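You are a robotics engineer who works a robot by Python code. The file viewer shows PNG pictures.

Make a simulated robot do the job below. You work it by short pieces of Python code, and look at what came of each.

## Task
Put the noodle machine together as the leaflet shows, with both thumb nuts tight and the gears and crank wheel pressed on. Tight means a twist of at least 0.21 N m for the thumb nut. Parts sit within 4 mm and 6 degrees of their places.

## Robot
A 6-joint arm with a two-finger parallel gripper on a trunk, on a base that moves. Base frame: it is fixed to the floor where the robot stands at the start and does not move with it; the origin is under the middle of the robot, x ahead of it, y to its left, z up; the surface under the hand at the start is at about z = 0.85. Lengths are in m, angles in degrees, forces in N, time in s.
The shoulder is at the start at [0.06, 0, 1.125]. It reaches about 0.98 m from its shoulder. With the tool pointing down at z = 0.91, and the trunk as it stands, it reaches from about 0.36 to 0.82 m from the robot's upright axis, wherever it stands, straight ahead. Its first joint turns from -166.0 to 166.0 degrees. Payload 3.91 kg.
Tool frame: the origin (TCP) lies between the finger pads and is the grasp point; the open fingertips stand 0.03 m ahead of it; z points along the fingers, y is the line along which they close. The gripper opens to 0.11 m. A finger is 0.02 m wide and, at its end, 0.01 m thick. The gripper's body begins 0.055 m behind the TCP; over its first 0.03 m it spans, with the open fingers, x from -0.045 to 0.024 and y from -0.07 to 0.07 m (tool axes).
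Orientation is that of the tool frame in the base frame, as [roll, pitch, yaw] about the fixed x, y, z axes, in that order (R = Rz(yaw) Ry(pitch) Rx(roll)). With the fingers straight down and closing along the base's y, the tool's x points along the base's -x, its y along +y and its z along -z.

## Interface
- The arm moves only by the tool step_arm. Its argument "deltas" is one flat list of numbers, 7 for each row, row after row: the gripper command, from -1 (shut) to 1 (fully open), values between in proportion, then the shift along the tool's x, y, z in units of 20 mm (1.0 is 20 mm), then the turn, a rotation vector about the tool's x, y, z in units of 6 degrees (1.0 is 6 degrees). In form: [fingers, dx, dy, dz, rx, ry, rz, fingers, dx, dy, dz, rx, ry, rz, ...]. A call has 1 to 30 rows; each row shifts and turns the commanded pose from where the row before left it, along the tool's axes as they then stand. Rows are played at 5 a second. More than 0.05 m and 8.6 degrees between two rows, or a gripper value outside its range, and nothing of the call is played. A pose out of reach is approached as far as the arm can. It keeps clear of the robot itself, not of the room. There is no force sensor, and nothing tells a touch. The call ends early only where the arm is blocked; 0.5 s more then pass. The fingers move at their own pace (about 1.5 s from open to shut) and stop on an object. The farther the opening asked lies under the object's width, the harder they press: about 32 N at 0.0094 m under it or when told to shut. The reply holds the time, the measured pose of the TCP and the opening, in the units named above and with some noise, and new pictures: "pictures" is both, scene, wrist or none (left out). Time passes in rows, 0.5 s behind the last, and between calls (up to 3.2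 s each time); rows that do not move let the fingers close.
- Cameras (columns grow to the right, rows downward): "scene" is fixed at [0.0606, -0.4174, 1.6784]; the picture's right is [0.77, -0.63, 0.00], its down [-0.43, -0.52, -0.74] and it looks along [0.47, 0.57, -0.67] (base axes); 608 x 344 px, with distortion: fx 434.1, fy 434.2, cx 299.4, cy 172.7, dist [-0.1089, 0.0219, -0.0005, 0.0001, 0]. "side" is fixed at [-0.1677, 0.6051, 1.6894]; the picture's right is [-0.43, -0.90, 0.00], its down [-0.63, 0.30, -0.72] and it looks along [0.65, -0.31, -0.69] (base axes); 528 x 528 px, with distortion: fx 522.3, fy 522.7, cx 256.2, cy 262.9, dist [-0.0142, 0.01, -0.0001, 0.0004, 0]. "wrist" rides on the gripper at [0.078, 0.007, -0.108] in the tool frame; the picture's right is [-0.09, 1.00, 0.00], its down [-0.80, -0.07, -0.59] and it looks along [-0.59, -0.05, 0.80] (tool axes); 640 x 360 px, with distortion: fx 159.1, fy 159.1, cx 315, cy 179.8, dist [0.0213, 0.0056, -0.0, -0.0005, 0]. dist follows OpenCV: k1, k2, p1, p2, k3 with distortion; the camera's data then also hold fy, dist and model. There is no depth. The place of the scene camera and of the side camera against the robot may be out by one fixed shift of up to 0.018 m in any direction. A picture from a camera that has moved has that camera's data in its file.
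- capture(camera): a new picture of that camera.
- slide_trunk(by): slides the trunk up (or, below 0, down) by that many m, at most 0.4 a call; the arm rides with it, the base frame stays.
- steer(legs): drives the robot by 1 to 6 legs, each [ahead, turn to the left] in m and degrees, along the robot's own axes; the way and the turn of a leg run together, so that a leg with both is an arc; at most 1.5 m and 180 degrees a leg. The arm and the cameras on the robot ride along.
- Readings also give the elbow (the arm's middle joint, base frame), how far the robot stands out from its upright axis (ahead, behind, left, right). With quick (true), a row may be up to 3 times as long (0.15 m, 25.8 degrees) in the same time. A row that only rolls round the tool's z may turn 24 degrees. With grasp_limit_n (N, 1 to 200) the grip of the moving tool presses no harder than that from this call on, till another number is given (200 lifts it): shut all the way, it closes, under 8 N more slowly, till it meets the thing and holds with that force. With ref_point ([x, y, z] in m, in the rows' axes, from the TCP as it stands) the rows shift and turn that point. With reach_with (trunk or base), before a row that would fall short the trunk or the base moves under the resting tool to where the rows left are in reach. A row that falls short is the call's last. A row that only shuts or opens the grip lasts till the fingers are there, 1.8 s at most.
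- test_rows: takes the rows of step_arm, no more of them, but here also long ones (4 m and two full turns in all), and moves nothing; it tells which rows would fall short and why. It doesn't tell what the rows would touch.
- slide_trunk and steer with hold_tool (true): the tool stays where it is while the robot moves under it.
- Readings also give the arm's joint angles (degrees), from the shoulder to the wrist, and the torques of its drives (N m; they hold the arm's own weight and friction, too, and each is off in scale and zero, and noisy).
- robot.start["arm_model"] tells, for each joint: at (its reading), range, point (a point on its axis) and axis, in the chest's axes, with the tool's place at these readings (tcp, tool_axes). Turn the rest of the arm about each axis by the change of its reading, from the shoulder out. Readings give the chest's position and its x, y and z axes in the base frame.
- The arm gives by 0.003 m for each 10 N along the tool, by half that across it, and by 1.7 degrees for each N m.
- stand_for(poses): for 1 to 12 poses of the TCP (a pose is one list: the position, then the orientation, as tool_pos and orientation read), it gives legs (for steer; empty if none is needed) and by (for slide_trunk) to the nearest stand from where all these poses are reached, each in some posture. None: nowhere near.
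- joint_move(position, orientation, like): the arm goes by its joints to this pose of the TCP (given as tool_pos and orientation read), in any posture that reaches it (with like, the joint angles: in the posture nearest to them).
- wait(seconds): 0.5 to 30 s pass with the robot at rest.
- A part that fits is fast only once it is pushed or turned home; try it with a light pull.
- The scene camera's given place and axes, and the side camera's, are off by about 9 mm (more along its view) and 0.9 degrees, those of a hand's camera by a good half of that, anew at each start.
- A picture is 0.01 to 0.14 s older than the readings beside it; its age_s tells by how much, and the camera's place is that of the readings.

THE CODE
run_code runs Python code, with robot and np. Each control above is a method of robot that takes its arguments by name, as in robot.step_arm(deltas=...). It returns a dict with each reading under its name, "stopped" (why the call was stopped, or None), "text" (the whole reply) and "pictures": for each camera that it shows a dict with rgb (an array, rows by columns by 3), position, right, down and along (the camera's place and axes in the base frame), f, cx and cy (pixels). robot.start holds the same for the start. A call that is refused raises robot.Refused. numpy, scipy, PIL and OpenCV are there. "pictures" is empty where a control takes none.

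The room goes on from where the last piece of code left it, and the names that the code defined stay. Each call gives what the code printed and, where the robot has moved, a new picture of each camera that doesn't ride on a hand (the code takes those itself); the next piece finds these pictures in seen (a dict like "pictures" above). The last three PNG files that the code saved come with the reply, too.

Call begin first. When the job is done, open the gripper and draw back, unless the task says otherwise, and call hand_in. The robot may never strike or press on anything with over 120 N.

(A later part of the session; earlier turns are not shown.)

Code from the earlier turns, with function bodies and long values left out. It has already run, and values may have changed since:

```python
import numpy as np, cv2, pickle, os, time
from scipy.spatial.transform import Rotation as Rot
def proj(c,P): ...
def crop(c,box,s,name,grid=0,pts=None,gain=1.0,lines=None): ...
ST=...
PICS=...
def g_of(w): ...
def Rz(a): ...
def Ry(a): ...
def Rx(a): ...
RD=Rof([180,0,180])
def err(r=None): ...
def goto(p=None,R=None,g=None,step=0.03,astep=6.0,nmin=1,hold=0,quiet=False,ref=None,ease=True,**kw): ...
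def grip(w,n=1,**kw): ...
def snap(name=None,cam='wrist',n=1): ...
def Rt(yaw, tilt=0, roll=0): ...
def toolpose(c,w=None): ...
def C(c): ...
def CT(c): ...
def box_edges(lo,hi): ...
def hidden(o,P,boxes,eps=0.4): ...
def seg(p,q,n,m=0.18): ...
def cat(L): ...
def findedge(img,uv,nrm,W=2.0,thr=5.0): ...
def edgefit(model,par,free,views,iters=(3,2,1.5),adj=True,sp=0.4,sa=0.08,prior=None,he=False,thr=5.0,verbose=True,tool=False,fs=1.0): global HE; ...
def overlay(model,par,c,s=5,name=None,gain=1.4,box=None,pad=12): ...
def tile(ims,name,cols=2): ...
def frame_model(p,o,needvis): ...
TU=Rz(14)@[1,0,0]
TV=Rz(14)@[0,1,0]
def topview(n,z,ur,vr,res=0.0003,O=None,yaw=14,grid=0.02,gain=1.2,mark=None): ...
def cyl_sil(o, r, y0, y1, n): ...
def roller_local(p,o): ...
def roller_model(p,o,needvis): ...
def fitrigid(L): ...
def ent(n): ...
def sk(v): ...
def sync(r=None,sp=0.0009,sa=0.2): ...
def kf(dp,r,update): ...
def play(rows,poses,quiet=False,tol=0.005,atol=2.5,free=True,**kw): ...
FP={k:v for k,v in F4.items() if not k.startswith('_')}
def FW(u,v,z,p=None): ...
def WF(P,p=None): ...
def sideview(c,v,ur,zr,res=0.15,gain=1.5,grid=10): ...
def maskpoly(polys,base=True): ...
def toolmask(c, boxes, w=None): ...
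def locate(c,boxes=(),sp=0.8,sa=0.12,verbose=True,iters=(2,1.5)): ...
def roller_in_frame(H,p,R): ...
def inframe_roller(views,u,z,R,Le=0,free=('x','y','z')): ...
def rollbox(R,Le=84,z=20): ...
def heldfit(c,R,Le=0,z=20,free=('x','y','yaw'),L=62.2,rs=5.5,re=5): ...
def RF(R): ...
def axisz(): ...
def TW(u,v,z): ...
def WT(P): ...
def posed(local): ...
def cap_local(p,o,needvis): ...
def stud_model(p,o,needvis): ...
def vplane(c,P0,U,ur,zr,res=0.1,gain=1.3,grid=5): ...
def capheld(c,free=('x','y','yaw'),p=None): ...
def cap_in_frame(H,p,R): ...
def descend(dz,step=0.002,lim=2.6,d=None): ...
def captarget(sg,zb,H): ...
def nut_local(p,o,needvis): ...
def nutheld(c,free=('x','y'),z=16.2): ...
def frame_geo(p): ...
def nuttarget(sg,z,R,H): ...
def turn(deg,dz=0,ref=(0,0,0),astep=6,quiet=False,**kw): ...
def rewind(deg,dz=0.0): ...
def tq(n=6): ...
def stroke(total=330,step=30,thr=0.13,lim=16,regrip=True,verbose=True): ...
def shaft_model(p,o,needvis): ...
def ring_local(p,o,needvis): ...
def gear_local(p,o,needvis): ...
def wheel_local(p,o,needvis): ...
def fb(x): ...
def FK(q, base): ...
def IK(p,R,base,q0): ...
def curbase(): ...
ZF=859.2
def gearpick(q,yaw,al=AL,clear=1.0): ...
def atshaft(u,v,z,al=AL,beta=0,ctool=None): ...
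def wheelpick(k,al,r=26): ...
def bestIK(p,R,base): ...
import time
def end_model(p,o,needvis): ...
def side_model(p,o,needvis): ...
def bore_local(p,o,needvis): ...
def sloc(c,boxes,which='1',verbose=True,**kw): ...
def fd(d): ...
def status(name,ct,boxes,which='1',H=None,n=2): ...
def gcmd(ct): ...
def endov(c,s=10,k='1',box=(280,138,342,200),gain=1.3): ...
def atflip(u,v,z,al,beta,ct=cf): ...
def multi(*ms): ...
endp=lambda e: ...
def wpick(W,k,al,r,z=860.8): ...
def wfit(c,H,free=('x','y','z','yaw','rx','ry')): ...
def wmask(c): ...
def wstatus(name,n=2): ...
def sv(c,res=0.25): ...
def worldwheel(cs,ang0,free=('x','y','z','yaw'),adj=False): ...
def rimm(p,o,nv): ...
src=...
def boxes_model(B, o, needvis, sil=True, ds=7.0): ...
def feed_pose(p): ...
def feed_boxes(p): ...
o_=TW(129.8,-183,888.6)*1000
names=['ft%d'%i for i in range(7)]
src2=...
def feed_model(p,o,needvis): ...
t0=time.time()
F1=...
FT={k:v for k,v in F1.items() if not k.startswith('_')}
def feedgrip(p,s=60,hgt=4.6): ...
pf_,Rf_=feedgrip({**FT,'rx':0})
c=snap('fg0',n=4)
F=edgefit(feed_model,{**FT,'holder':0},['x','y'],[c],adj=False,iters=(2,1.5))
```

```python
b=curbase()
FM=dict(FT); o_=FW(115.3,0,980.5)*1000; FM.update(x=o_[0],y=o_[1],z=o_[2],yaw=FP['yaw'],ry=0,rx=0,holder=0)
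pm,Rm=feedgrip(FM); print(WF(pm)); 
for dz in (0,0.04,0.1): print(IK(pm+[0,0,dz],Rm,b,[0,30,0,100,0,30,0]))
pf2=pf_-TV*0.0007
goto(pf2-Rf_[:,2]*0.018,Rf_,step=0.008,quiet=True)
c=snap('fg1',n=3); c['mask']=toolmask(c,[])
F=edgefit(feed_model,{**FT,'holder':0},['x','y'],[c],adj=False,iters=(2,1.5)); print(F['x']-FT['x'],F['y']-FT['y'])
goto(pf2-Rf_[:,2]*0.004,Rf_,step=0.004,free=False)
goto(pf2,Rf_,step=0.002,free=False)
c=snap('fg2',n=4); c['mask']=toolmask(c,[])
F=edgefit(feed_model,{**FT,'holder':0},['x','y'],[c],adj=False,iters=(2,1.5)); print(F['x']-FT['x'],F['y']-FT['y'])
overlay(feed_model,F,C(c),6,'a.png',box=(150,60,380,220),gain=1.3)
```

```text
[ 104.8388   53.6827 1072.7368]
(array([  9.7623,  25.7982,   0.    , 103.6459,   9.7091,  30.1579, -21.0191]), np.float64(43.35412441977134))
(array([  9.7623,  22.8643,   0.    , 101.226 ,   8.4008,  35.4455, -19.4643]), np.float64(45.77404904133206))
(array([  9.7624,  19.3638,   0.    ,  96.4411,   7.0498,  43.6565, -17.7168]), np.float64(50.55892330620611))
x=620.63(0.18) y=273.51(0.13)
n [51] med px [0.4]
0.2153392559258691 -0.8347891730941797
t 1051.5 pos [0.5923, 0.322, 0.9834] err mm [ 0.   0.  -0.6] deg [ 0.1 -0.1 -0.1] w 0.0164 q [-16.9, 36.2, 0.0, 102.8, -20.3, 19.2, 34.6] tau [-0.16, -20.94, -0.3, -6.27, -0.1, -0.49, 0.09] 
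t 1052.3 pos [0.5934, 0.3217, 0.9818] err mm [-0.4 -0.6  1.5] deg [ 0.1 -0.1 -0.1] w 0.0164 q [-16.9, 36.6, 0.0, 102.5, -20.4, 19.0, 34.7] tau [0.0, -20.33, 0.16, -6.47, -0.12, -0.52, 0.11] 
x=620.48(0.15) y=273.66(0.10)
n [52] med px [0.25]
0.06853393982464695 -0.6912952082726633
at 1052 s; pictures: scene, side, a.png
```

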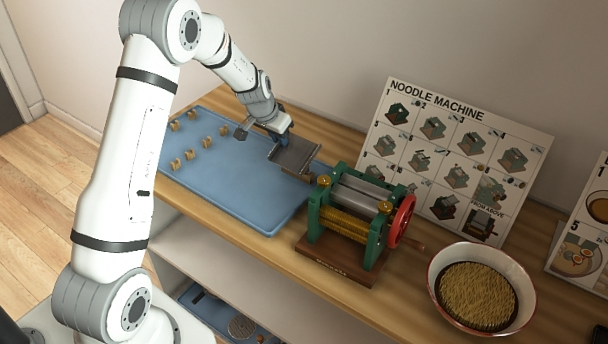

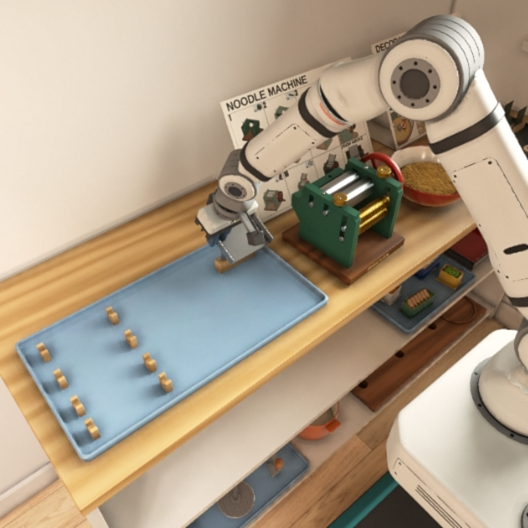

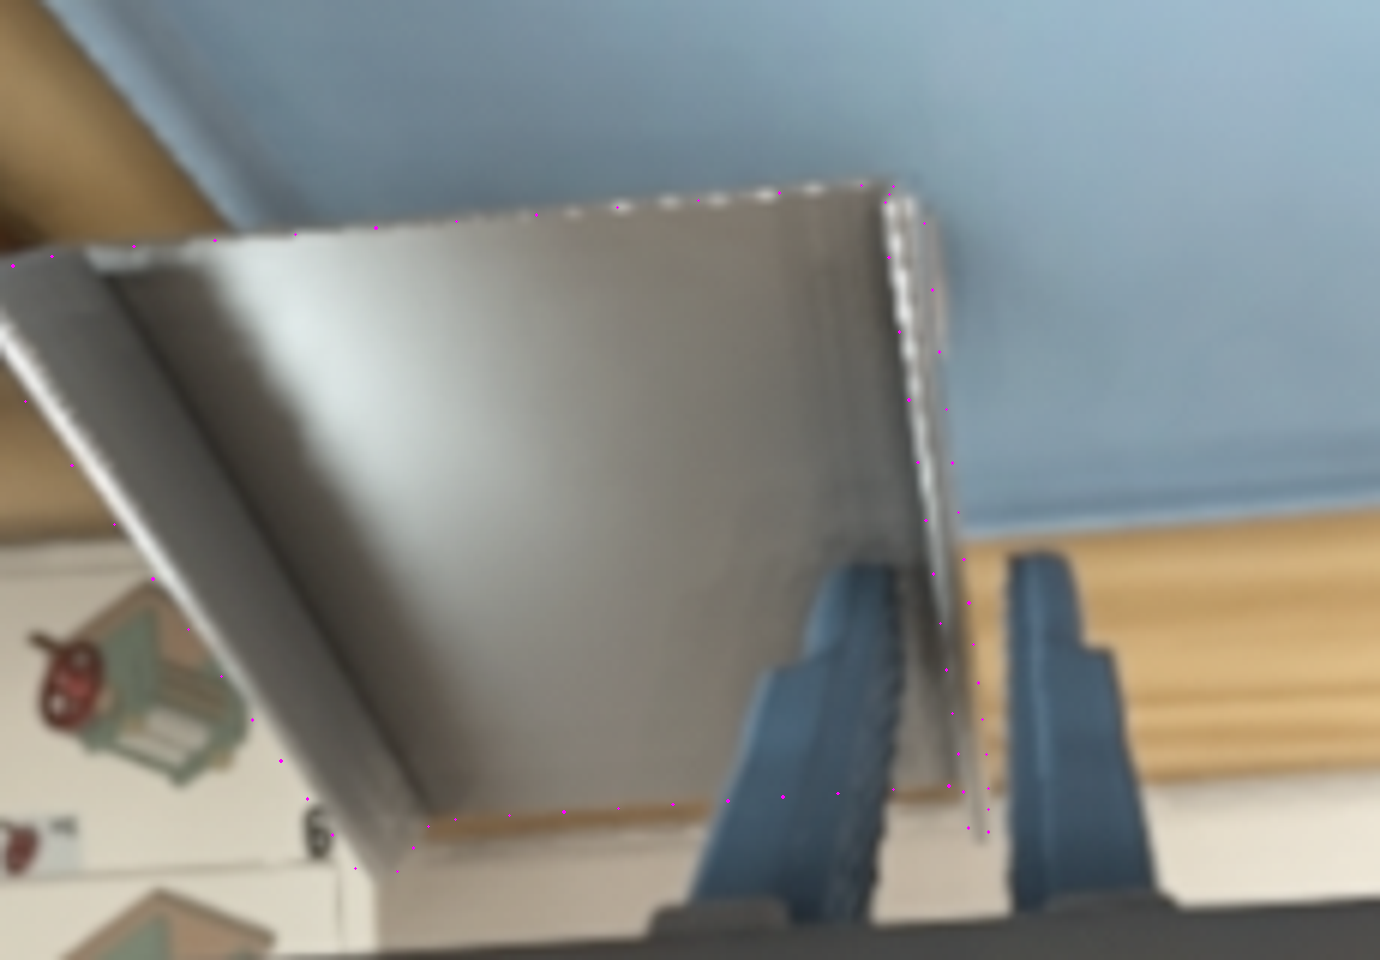

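```python
grip(0.008,n=1,free=False,quiet=True)
grip(0.0,n=3,free=False)
c=snap('fg3',n=5); c['mask']=toolmask(c,[]); pg,Rg=toolpose(c)
def tohand(Fw,pg,Rg):
    R,t=feed_pose(Fw); H={k:v for k,v in Fw.items() if not k.startswith('_')}; tt=Rg.T@(t-pg*1000)
    H.update(x=tt[0],y=tt[1],z=tt[2],R0=Rg.T@R,yaw=0,rx=0,ry=0,holder=0); return H
HF0=tohand(F,*toolpose(PICS['fg2'])); print([round(HF0[k],2) for k in 'xyz'])
def ffit(c,H,free=('x','y','z','yaw','ry','rx'),it=(2.5,1.5)):
    c['mask']=toolmask(c,[]); F=edgefit(feed_model,H,list(free),[c],tool=True,iters=it,thr=4); return {k:v for k,v in F.items() if not k.startswith('_')}
Ha=ffit(PICS['fg2'],HF0); Hb=ffit(c,HF0)
a=PICS['fg2']['rgb'].astype(float); b_=c['rgb'].astype(float)
tile([overlay(feed_model,Hb,CT(c),4,None,box=(130,60,380,220),gain=1.3),crop(np.clip(128+3*(b_-a),0,255).astype(np.uint8),(130,60,380,220),4,None)],'a.png')
```

```text
t 1054.3 pos [0.5935, 0.3218, 0.9814] err mm [-0.3 -0.5  1.1] deg [ 0.2 -0.2  0. ] w 0.0025 q [-16.8, 36.6, 0.0, 102.6, -20.2, 18.8, 34.4] tau [0.8, -21.51, 0.09, -6.55, 0.01, -0.27, 0.07] 
[np.float64(23.98), np.float64(-53.57), np.float64(90.44)]
x=23.01(0.39) y=-54.03(0.75) z=91.82(0.55) yaw=-0.24(0.23) ry=-0.71(0.33) rx=-0.11(0.49)
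n [54] med px [0.2]
x=23.81(0.37) y=-53.85(0.72) z=90.46(0.54) yaw=0.04(0.25) ry=-0.26(0.31) rx=0.56(0.48)
n [44] med px [0.19]
at 1054 s; pictures: scene, side, a.png
```

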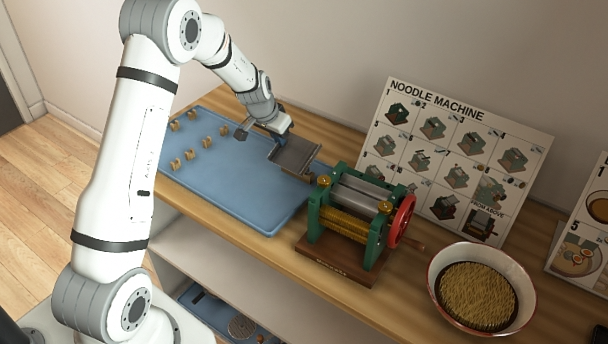

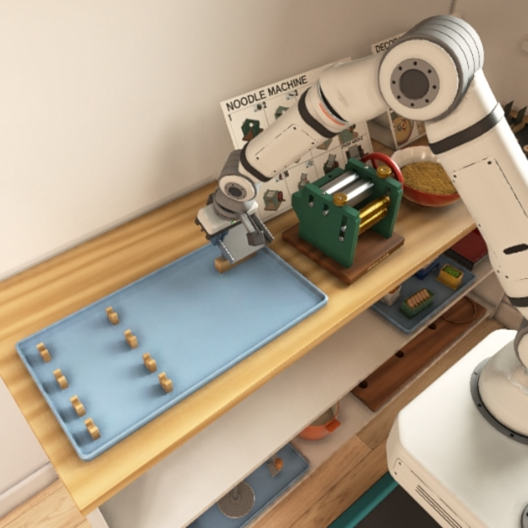

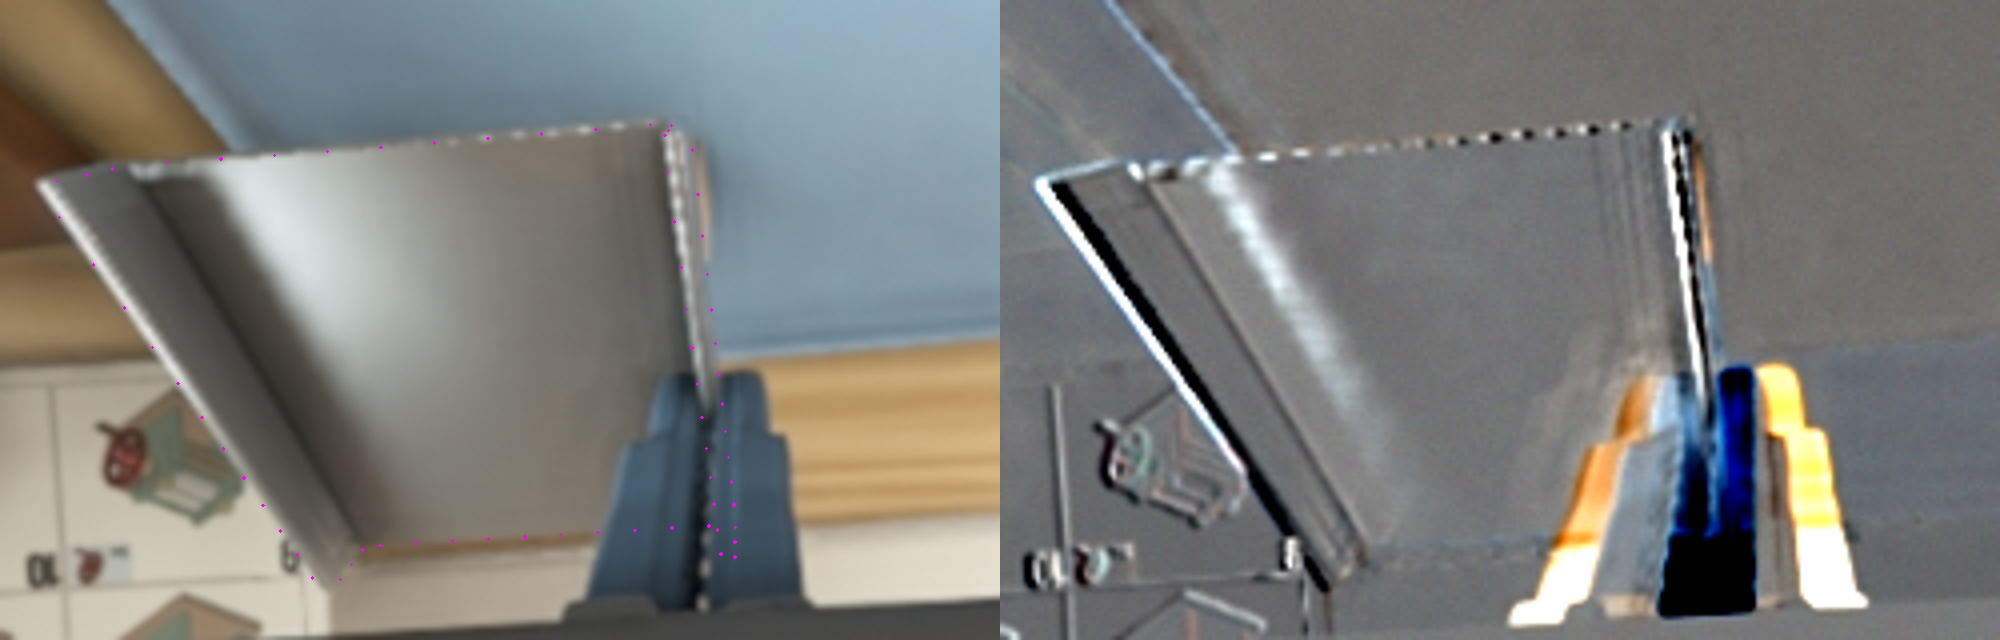

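```python
ctf=np.array([23.9,-53.6,90.4])/1000
foot=ST['p']+ST['R']@ctf
Rup=Rot.from_rotvec(TV*np.radians(1.8)).as_matrix()@ST['R']
goto(foot+[0,0,0.001]-Rup@ctf,Rup,ref=ctf,astep=0.6,free=False)
ims=[]
for d in (3,4,5,6,7,8):
    goto(ST['p']+[0,0,d/1000],step=0.002,free=False,tol=0.004)
    cs=snap('sd','side'); c2=snap('sc','scene')
    ims+= [crop(cs,(195,195,285,285),4,None,gain=1.3)]
c=snap('fg4',n=5); Hc=ffit(c,Hb)
tile(ims,'a.png',cols=3)
b_=c['rgb'].astype(float); a=PICS['fg3']['rgb'].astype(float)
tile([overlay(feed_model,Hc,CT(c),4,None,box=(130,60,380,220),gain=1.3),crop(np.clip(128+3*(b_-a),0,255).astype(np.uint8),(130,60,380,220),4,None)],'b.png')
```

```text
t 1055.2 pos [0.5966, 0.324, 0.9802] err mm [-0.1  1.  -1.5] deg [ 0.3 -0.1  0.1] w 0.0025 q [-16.6, 37.2, 0.0, 100.8, -16.1, 21.4, 30.0] tau [-0.27, -22.09, 0.19, -6.23, -0.1, -0.24, 0.06] 
t 1056.0 pos [0.5973, 0.3234, 0.984] err mm [ 0.6  0.4 -0.7] deg [ 0.3 -0.2 -0. ] w 0.0025 q [-16.5, 36.9, 0.0, 100.8, -15.7, 21.6, 29.7] tau [0.29, -22.33, 0.07, -6.79, -0.16, -0.42, 0.09] 
t 1056.9 pos [0.5979, 0.3233, 0.9871] err mm [ 1.2  0.3 -1.6] deg [ 0.3  0.  -0.1] w 0.0025 q [-16.5, 36.5, 0.0, 100.6, -15.2, 22.3, 29.2] tau [0.48, -22.71, 0.03, -7.26, -0.17, -0.52, 0.01] 
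t 1058.2 pos [0.5979, 0.3233, 0.9925] err mm [ 1.2  0.3 -1.2] deg [ 0.3  0.  -0. ] w 0.0025 q [-16.6, 36.1, 0.0, 100.4, -15.0, 22.9, 29.0] tau [-0.18, -22.51, 0.04, -7.35, -0.16, -0.55, 0.05] 
t 1059.3 pos [0.5974, 0.3228, 0.9986] err mm [ 0.7 -0.2 -1.1] deg [ 0.3 -0.1  0.2] w 0.0025 q [-16.5, 35.5, 0.0, 100.3, -14.5, 23.6, 28.4] tau [0.07, -21.67, -0.01, -7.71, -0.05, -0.46, -0.02] 
t 1060.6 pos [0.5982, 0.3229, 1.0062] err mm [ 1.5 -0.1 -0.5] deg [ 0.3 -0.1 -0. ] w 0.0025 q [-16.5, 34.9, 0.0, 100.1, -14.0, 24.4, 27.9] tau [0.08, -21.59, -0.03, -7.55, -0.09, -0.54, -0.01] 
t 1061.8 pos [0.5974, 0.3234, 1.0139] err mm [ 0.7  0.4 -0.8] deg [ 0.3 -0.1 -0. ] w 0.0025 q [-16.5, 34.2, 0.0, 99.8, -13.5, 25.3, 27.3] tau [-0.02, -21.89, 0.05, -8.24, -0.05, -0.45, -0.03] 
x=24.10(0.37) y=-53.66(0.79) z=91.01(0.60) yaw=-0.07(0.24) ry=-0.09(0.29) rx=0.78(0.50)
n [42] med px [0.21]
at 1062 s; pictures: scene, side, a.png, b.png
```

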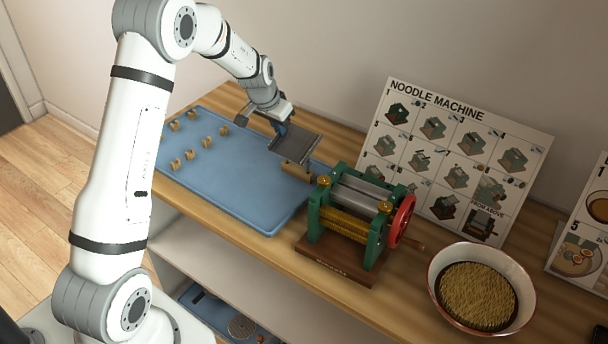

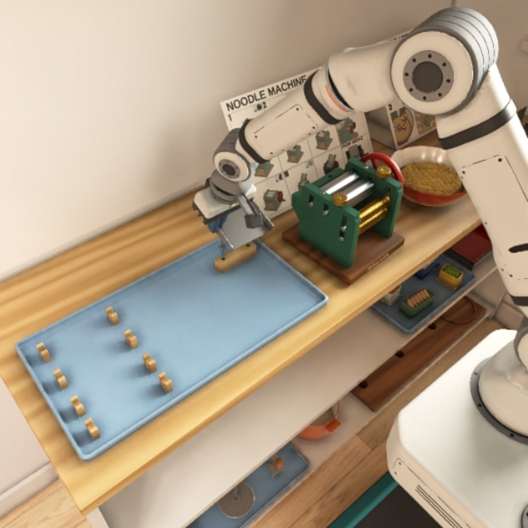

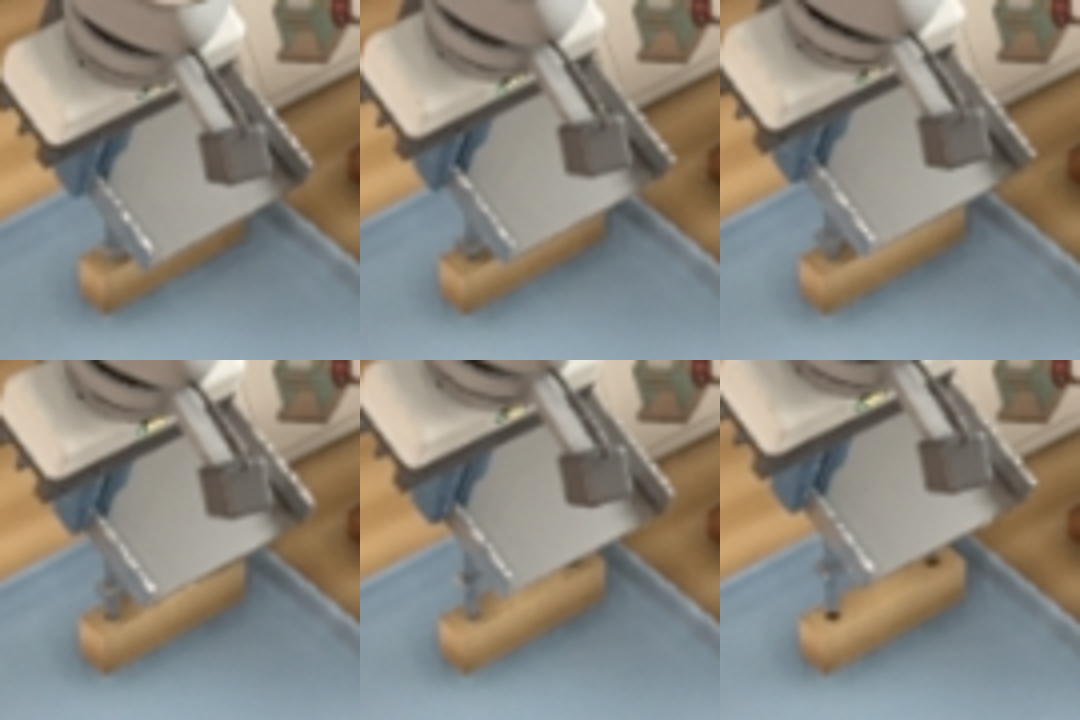

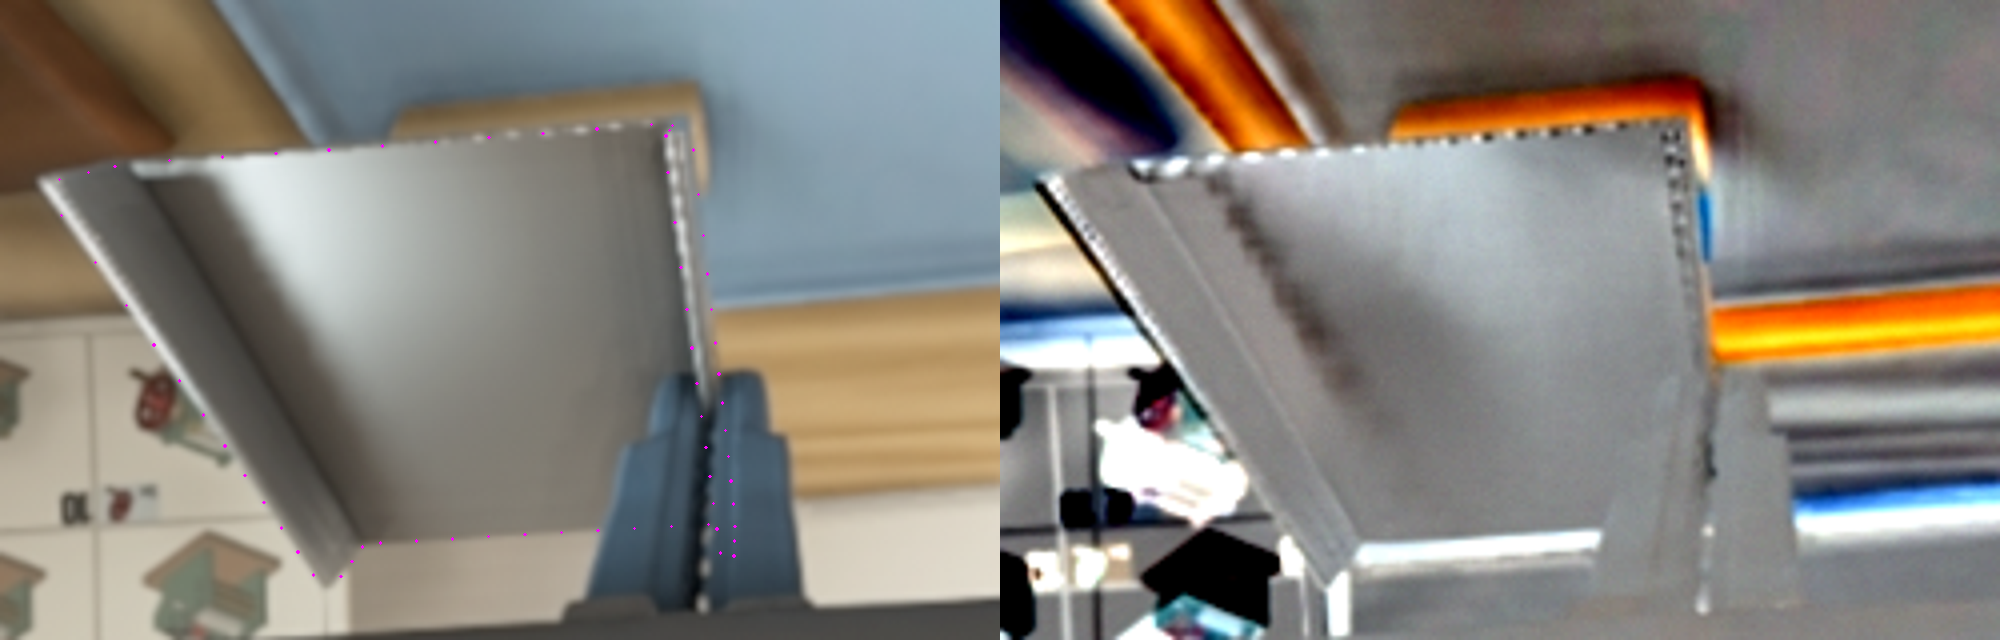

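```python
Rloc=HF0['R0']@Rx(0.15)
Rm=Rz(FP['yaw'])@Rloc.T
def footat(u,v,z,R=None):
    R=Rm if R is None else R; return FW(u,v,z)-R@ctf
print(WF(ST['p']+ST['R']@ctf))
goto(ST['p']+np.array([0,0,0.125])-TU*0.02,step=0.015,quiet=True)
goto(footat(112,0,1050),Rm,step=0.02,astep=2,quiet=True)
goto(footat(115.3,0,1028),Rm,step=0.008,hold=2)
c=snap('fm0',n=5); Hd=ffit(c,Hb)
def feedpoly(c):
    ct=CT(c); polys=[]
    for lo,hi,R,t,use in feed_boxes({**HF0,'pegs':24}):
        P=np.array([[x,y,z] for x in (lo[0]-1,hi[0]+1) for y in (lo[1]-1,hi[1]+1) for z in (lo[2]-1,hi[2]+1)])@R.T+t
        polys.append(cv2.convexHull(proj(ct,P/1000).astype(np.float32)).reshape(-1,2))
    return cv2.erode(np.minimum(toolmask(c,[]),maskpoly(polys,'body')),np.ones((3,3),np.uint8))
def fstatus(name,n=3,c=None):
    c=snap(name,n=n) if c is None else c; c['mask']=feedpoly(c); c.pop('adj',None)
    F=edgefit(frame_model,FP,[],[c],iters=(2,1.5),sp=0.8,sa=0.12,verbose=False); d=F['_adj'][0]
    c['adj']=np.r_[d[:3]/1000,np.radians(d[3:])]; p,R=toolpose(c); g=WF(p+R@ctf); r=ST['last']; e,a=err()
    ax=Rz(-FP['yaw'])@R@Rloc; rv=np.degrees(Rot.from_matrix(ax).as_rotvec())
    print(name,len(F['_obs'][0][0]),'foot',g.round(2),'cmd',gcmd(ctf).round(2),'tilt',rv.round(2),'lag',(Rz(-FP['yaw'])@e).round(1),'tau',r['joint torques'])
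    return c,g
fstatus('fm0',c=c)
overlay(frame_model,FP,C(c),4,'a.png',box=(100,0,440,230),gain=1.4)
cs=snap('sd','side',n=4); c2=snap('sc','scene',n=4)
tile([crop(cs,(280,110,400,230),8,None,gain=1.4),crop(c2,(310,110,430,230),8,None,gain=1.4)],'b.png')
```

```text
[144.1022 232.6159 922.2847]
t 1068.4 pos [0.638, 0.0912, 1.119] err mm [ 0.7  0.1 -1.5] deg [ 0.1 -0.1 -0. ] w 0.0025 q [9.2, 22.5, 0.0, 100.4, 8.4, 36.3, -19.1] tau [0.19, -18.94, -0.1, -8.73, 0.09, -0.72, 0.02] 
x=24.33(0.35) y=-53.43(0.77) z=90.70(0.59) yaw=0.35(0.24) ry=-0.79(0.30) rx=0.62(0.51)
n [41] med px [0.18]
fm0 32 foot [ 116.97   -0.26 1027.06] cmd [ 115.36   -0.01 1027.87] tilt [ 0.02 -0.16  0.05] lag [ 0.7 -0.1 -1.5] tau [0.19, -18.94, -0.1, -8.73, 0.09, -0.72, 0.02]
at 1068 s; pictures: scene, side, a.png, b.png
```

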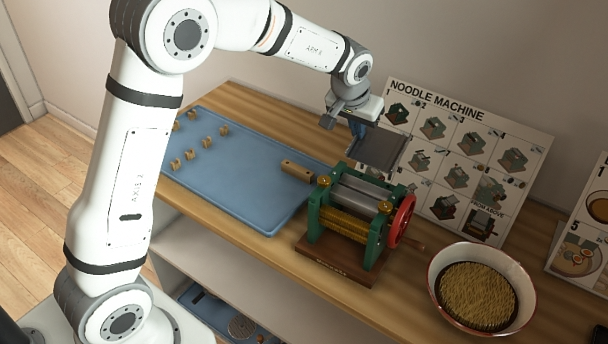

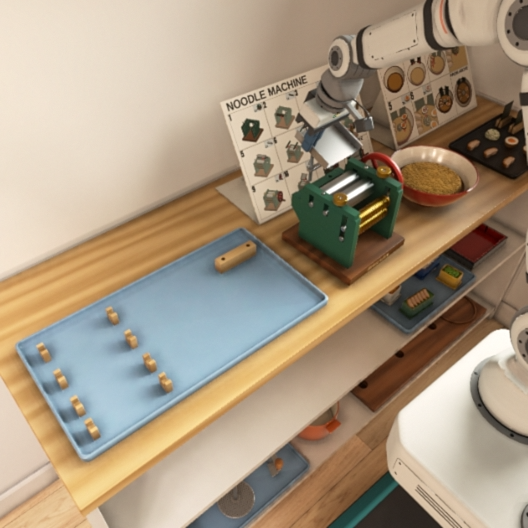

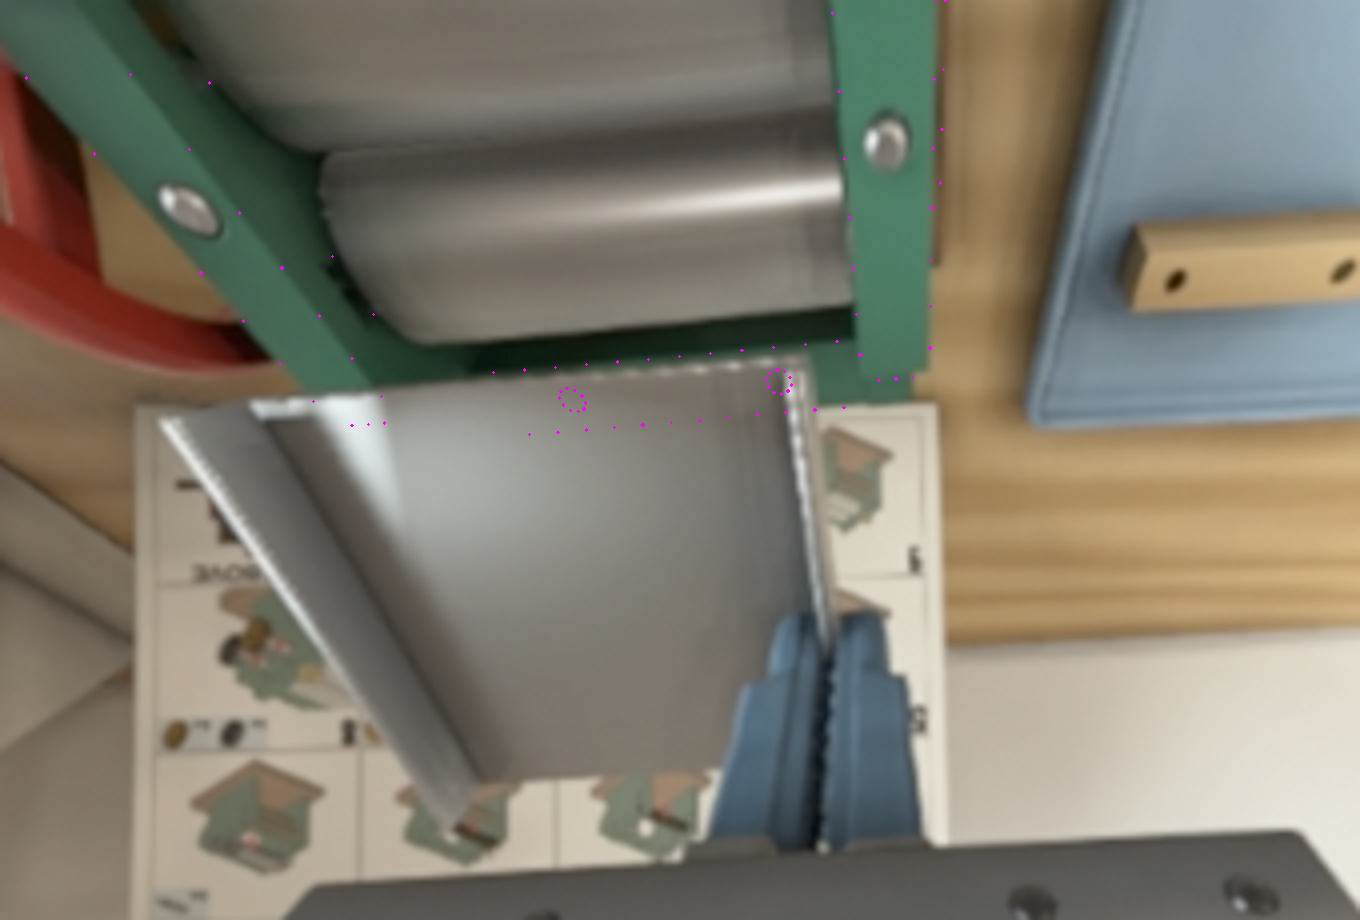

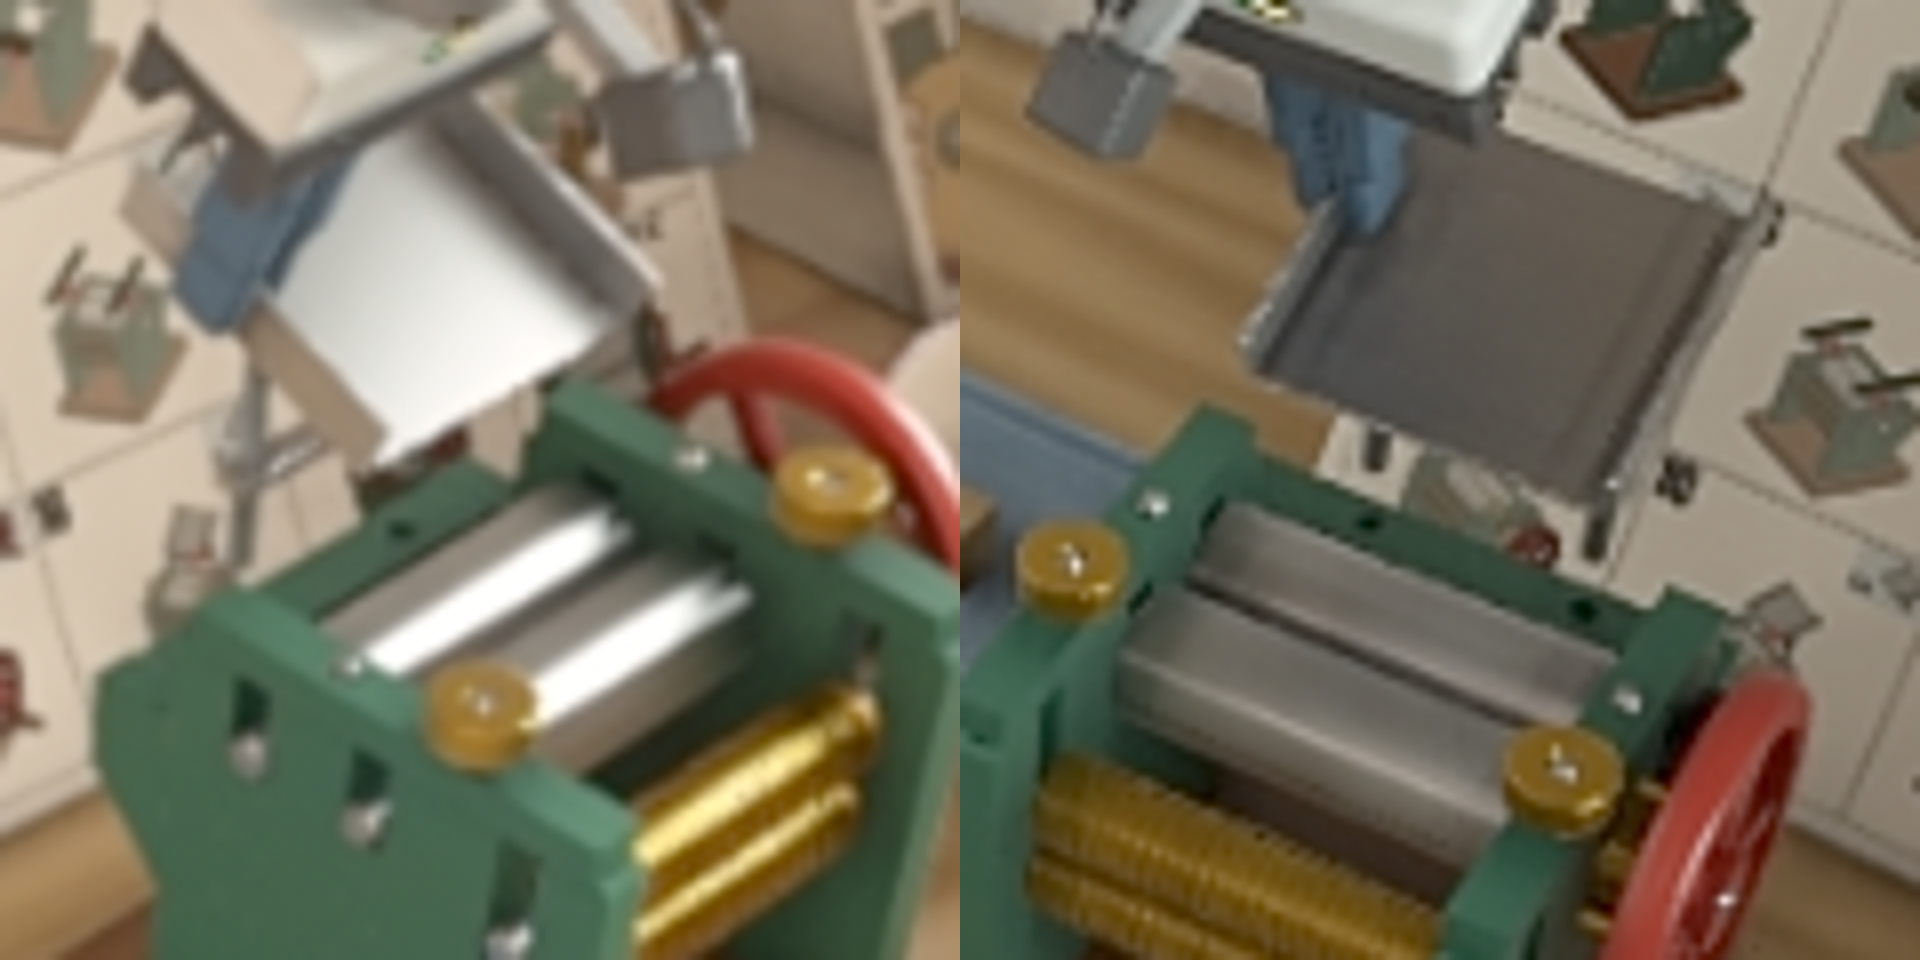

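```python
def pegview(tag,g,pl=24):
    cs=snap('sd'+tag,'side',n=5); c2=snap('sc'+tag,'scene',n=5); ims=[]
    for cam,boxes in ((c2,[(352,158,372,184),(379,168,399,194)]),(cs,[(300,160,320,192),(320,156,340,188)])):
        Cc=C(cam)
        for bx_,s in zip(boxes,(1,-1)):
            hole=proj(Cc,np.array([FW(115.3+4*np.cos(a),s*35.15+4*np.sin(a),980) for a in np.linspace(0,2*np.pi,17)]))
            ax=proj(Cc,np.array([FW(g[0],g[1]+s*35.15,g[2]-k) for k in (0,pl)]))
            ims.append(crop(cam,bx_,24,None,gain=1.8,lines=[hole,ax],grid=5))
    return ims
goto(footat(114.9,0,1010),Rm,step=0.005,hold=2)
c,g=fstatus('fm1',4)
tile(pegview('1',g),'a.png',cols=4)
```

```text
t 1069.9 pos [0.6384, 0.0914, 1.1016] err mm [ 1.4  0.4 -0.9] deg [ 0.1 -0.1 -0. ] w 0.0025 q [9.2, 23.6, 0.0, 101.7, 8.9, 33.9, -19.7] tau [0.0, -19.61, 0.14, -8.86, 0.05, -0.57, 0.06] 
fm1 30 foot [ 116.17    0.14 1009.56] cmd [ 115.02   -0.   1009.92] tilt [ 0.11 -0.13  0.03] lag [ 1.5 -0.1 -0.9] tau [0.0, -19.61, 0.14, -8.86, 0.05, -0.57, 0.06]
at 1070 s; pictures: scene, side, a.png
```

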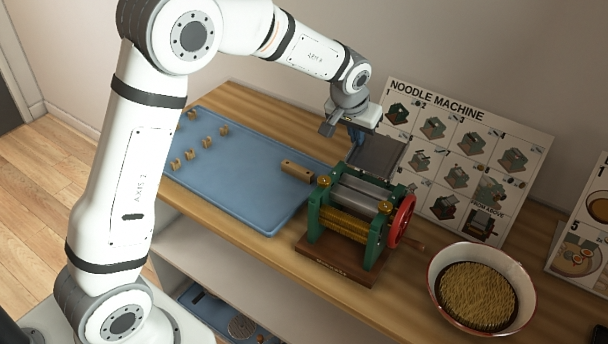

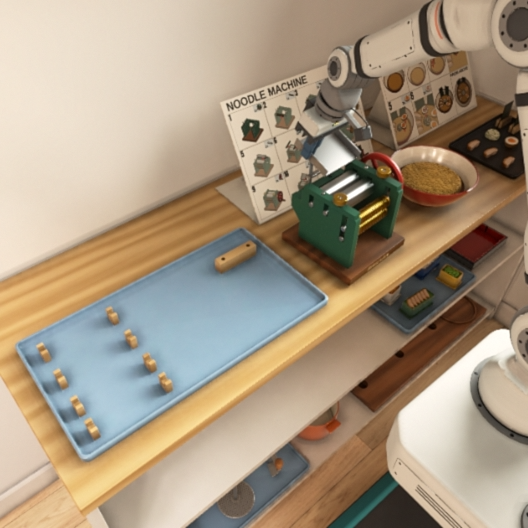

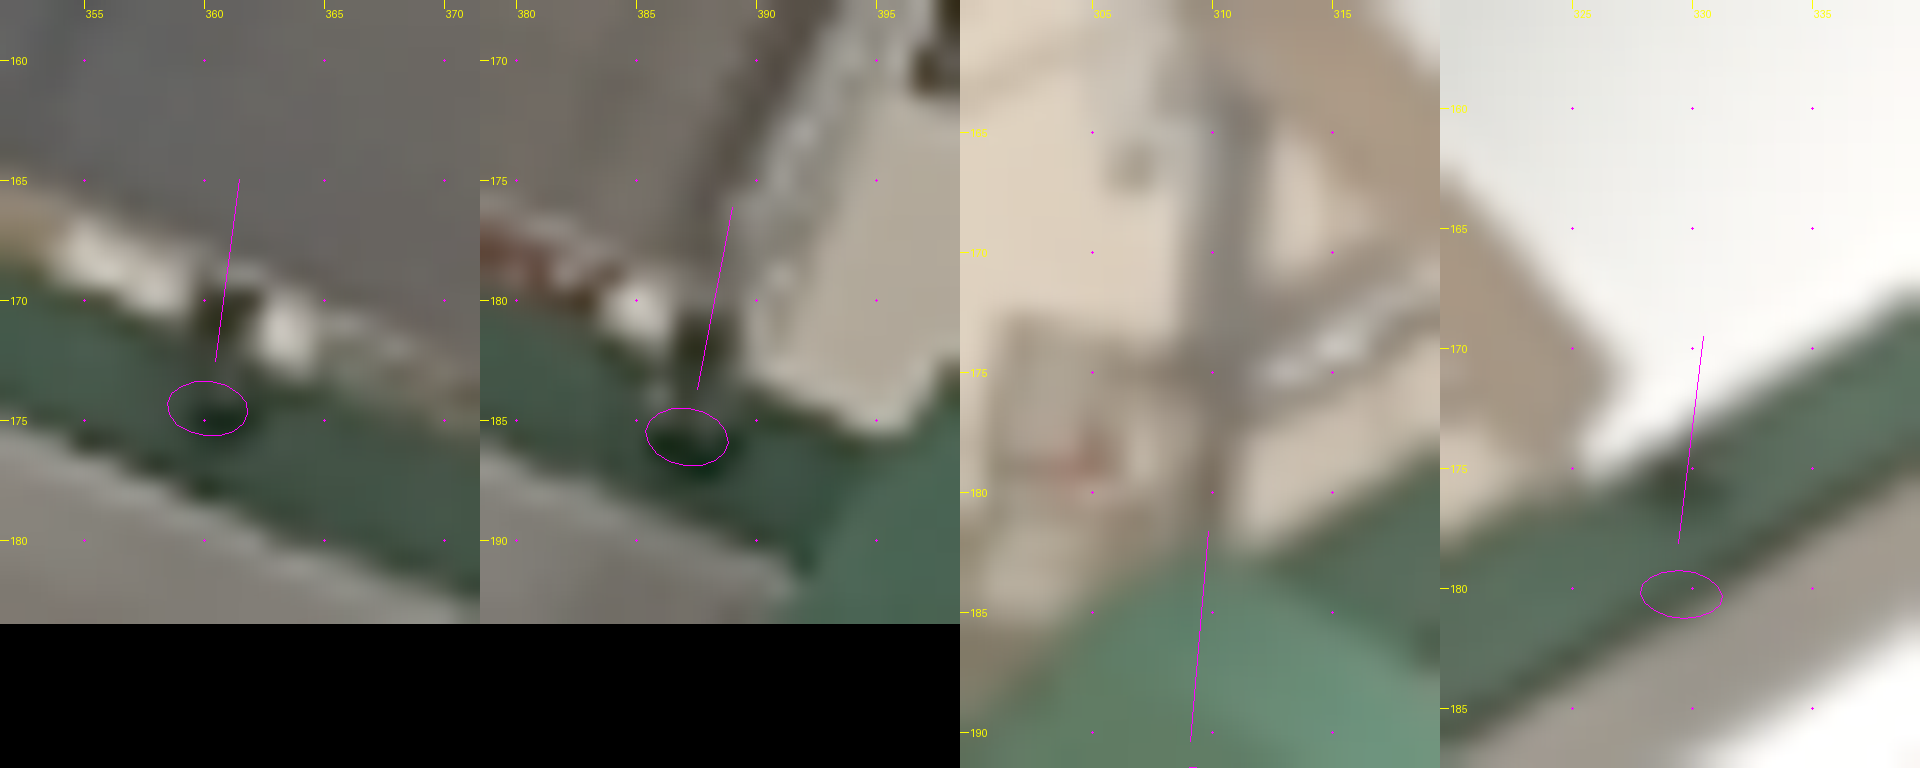

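```python
goto(footat(114.4,0,1006),Rm,step=0.003,free=False,quiet=True)
c,g=fstatus('fn_',2)
for i,d in enumerate([2,2,2,2,3,3,4,4]):
    goto(ST['p']-[0,0,d/1000],step=0.002,free=False,quiet=True,tol=0.006)
    c,g=fstatus('fn%d'%i,2)
    if err()[0][2]>2.2: print('lag'); break
He=ffit(c,Hb)
tile(pegview('2',g)[:3],'a.png',cols=3)
```

```text
fn_ 29 foot [ 115.61   -0.15 1005.84] cmd [ 114.4    0.  1006. ] tilt [ 0.17 -0.15  0.03] lag [-0.   0.2  0.1] tau [0.24, -18.83, 0.16, -8.85, 0.15, -0.58, 0.03]
fn0 31 foot [ 116.     0.  1003.8] cmd [ 114.4    0.  1004. ] tilt [ 0.17 -0.15  0.02] lag [ 1.7  0.  -0.1] tau [0.07, -19.89, 0.07, -8.06, 0.09, -0.65, 0.02]
fn1 31 foot [ 115.56   -0.13 1001.5 ] cmd [ 114.4    0.  1002. ] tilt [ 0.12 -0.2   0.05] lag [1.3 0.1 1.1] tau [0.75, -19.64, -0.01, -8.16, 0.16, -0.54, 0.0]
fn2 31 foot [115.72  -0.26 999.37] cmd [ 114.4    0.  1000. ] tilt [0.03 0.06 0.06] lag [ 1.7 -0.4 -1.7] tau [0.2, -19.39, 0.11, -8.38, 0.04, -0.56, 0.07]
fn3 31 foot [115.9   -0.82 997.44] cmd [114.4   0.  998. ] tilt [-0.03 -0.11  0.05] lag [ 1.3 -1.5 -0.5] tau [0.51, -19.38, 0.02, -7.88, 0.07, -0.55, 0.04]
fn4 31 foot [115.76  -0.42 994.58] cmd [114.4   0.  995. ] tilt [-0.03 -0.01  0.03] lag [ 1.  -0.7  0.5] tau [0.62, -19.79, 0.08, -8.16, 0.13, -0.5, -0.02]
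fn5 34 foot [115.64  -0.57 992.06] cmd [114.4   0.  992. ] tilt [ 0.   -0.01  0.1 ] lag [ 1.6 -0.4  1.1] tau [0.63, -19.76, -0.04, -8.09, 0.09, -0.62, -0.02]
fn6 33 foot [115.55  -0.35 988.41] cmd [114.4   0.  988. ] tilt [-0.14 -0.12  0.07] lag [0.8 0.3 1.1] tau [-0.05, -18.85, 0.03, -8.28, -0.03, -0.37, 0.04]
fn7 32 foot [115.77  -0.35 984.1 ] cmd [114.4   0.  984. ] tilt [-0.09 -0.17  0.02] lag [1.2 0.7 0.8] tau [-0.25, -19.74, 0.0, -7.72, -0.03, -0.05, 0.06]
x=25.04(0.36) y=-52.46(0.76) z=90.08(0.59) yaw=0.50(0.22) ry=-0.24(0.29) rx=1.27(0.49)
n [43] med px [0.19]
at 1076 s; pictures: scene, side, a.png
```

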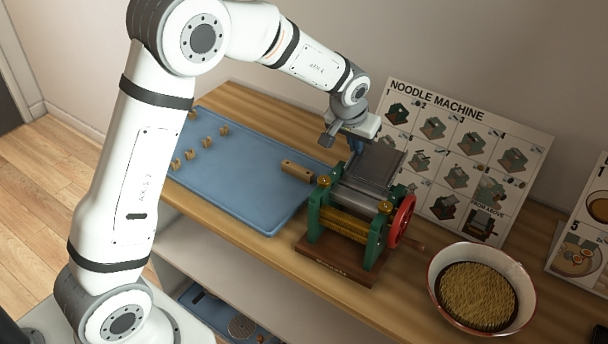

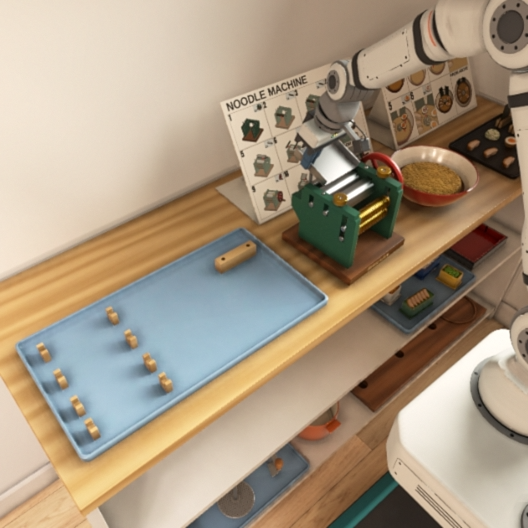

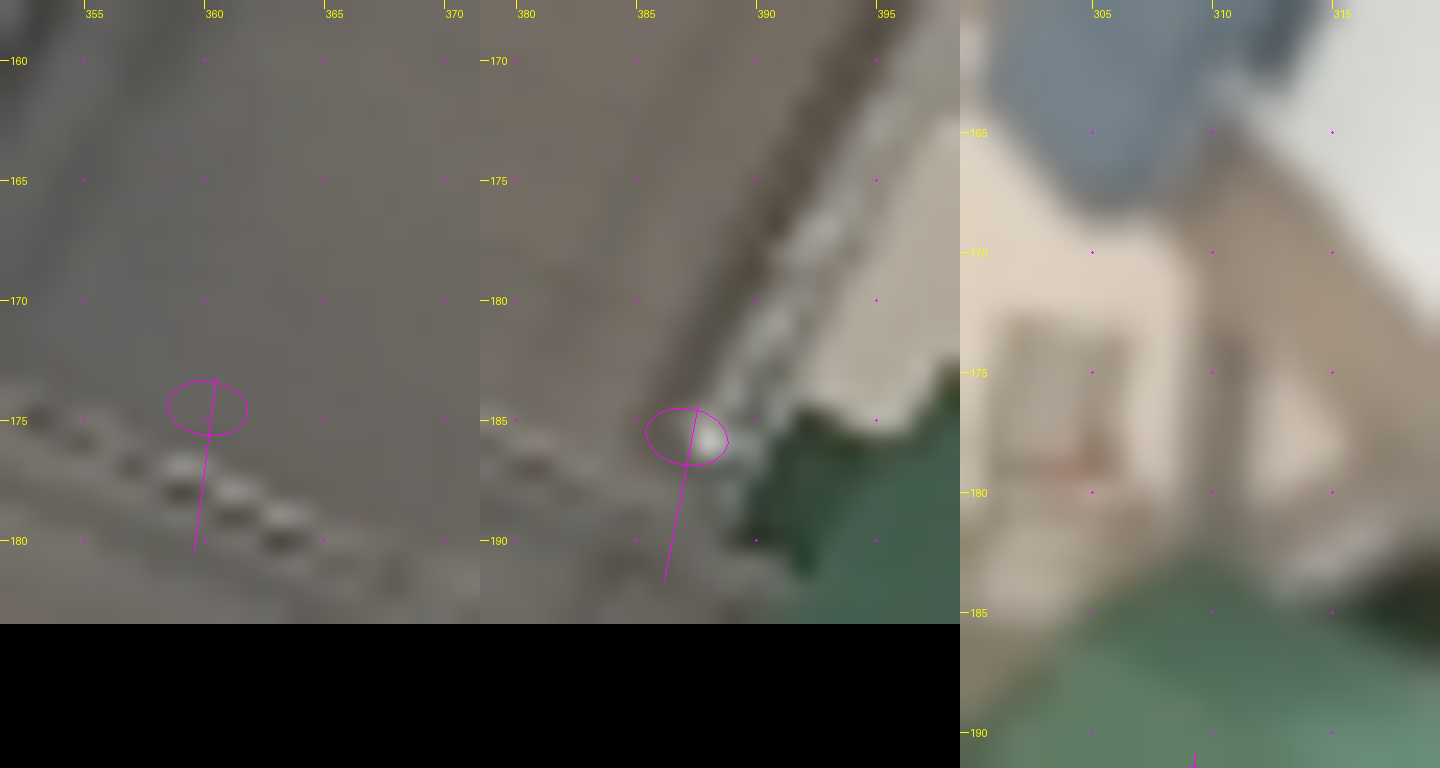

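```python
for i,d in enumerate([2,1.5,1.5,1.5,1.5,1.5,1.5]):
    goto(ST['p']-[0,0,d/1000],step=0.002,free=False,quiet=True,tol=0.009)
    c,g=fstatus('fo%d'%i,2)
    if err()[0][2]>4.5: print('lag'); break
He=ffit(c,Hb)
b_=c['rgb'].astype(float); a=PICS['fn_']['rgb'].astype(float)
tile([overlay(feed_model,Hb,CT(c),4,None,box=(130,60,380,220),gain=1.3),crop(np.clip(128+3*(b_-a),0,255).astype(np.uint8),(130,60,380,220),4,None)],'a.png')
```

```text
fo0 30 foot [115.86  -0.62 981.89] cmd [114.4   0.  982. ] tilt [ 0.08 -0.1   0.05] lag [ 1.6 -1.3  0.7] tau [0.52, -18.79, 0.35, -8.02, -0.08, -0.24, 0.1]
fo1 32 foot [115.62   0.11 980.58] cmd [114.4   0.  980.5] tilt [ 0.05 -0.06  0.12] lag [ 0.8 -0.2 -0.5] tau [0.72, -19.24, 0.11, -7.79, 0.05, -0.43, 0.1]
fo2 32 foot [115.56  -0.29 979.95] cmd [114.4   0.  979. ] tilt [-0.06 -0.12  0.07] lag [ 0.7 -0.4  0.8] tau [1.02, -18.15, -0.02, -6.99, -0.03, -0.29, 0.04]
fo3 31 foot [115.58  -0.68 979.52] cmd [114.4   0.  977.5] tilt [-0.15 -0.07  0.09] lag [ 0.6 -0.8  1.5] tau [0.11, -17.35, -0.08, -6.8, 0.08, -0.14, 0.01]
fo4 30 foot [115.58  -0.75 979.43] cmd [114.4   0.  976. ] tilt [-0.22 -0.04  0.02] lag [ 0.6 -0.7  2.9] tau [-0.76, -15.9, 0.06, -5.27, 0.12, 0.12, 0.06]
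fo5 30 foot [115.55  -0.56 979.4 ] cmd [114.4   0.  974.5] tilt [-0.23 -0.13  0.05] lag [ 0.4 -0.6  4.4] tau [0.35, -12.84, 0.09, -4.05, 0.07, 0.09, 0.02]
fo6 18 foot [115.27  -0.03 976.61] cmd [114.4   0.  973. ] tilt [-0.13 -0.24  0.14] lag [ 0.4 -0.5  5.9] tau [0.62, -12.02, 0.01, -3.33, 0.05, 0.14, 0.0]
lag
x=24.72(0.37) y=-53.25(0.76) z=90.09(0.57) yaw=0.31(0.23) ry=-0.45(0.31) rx=0.78(0.50)
n [43] med px [0.22]
at 1079 s; pictures: scene, side, a.png
```

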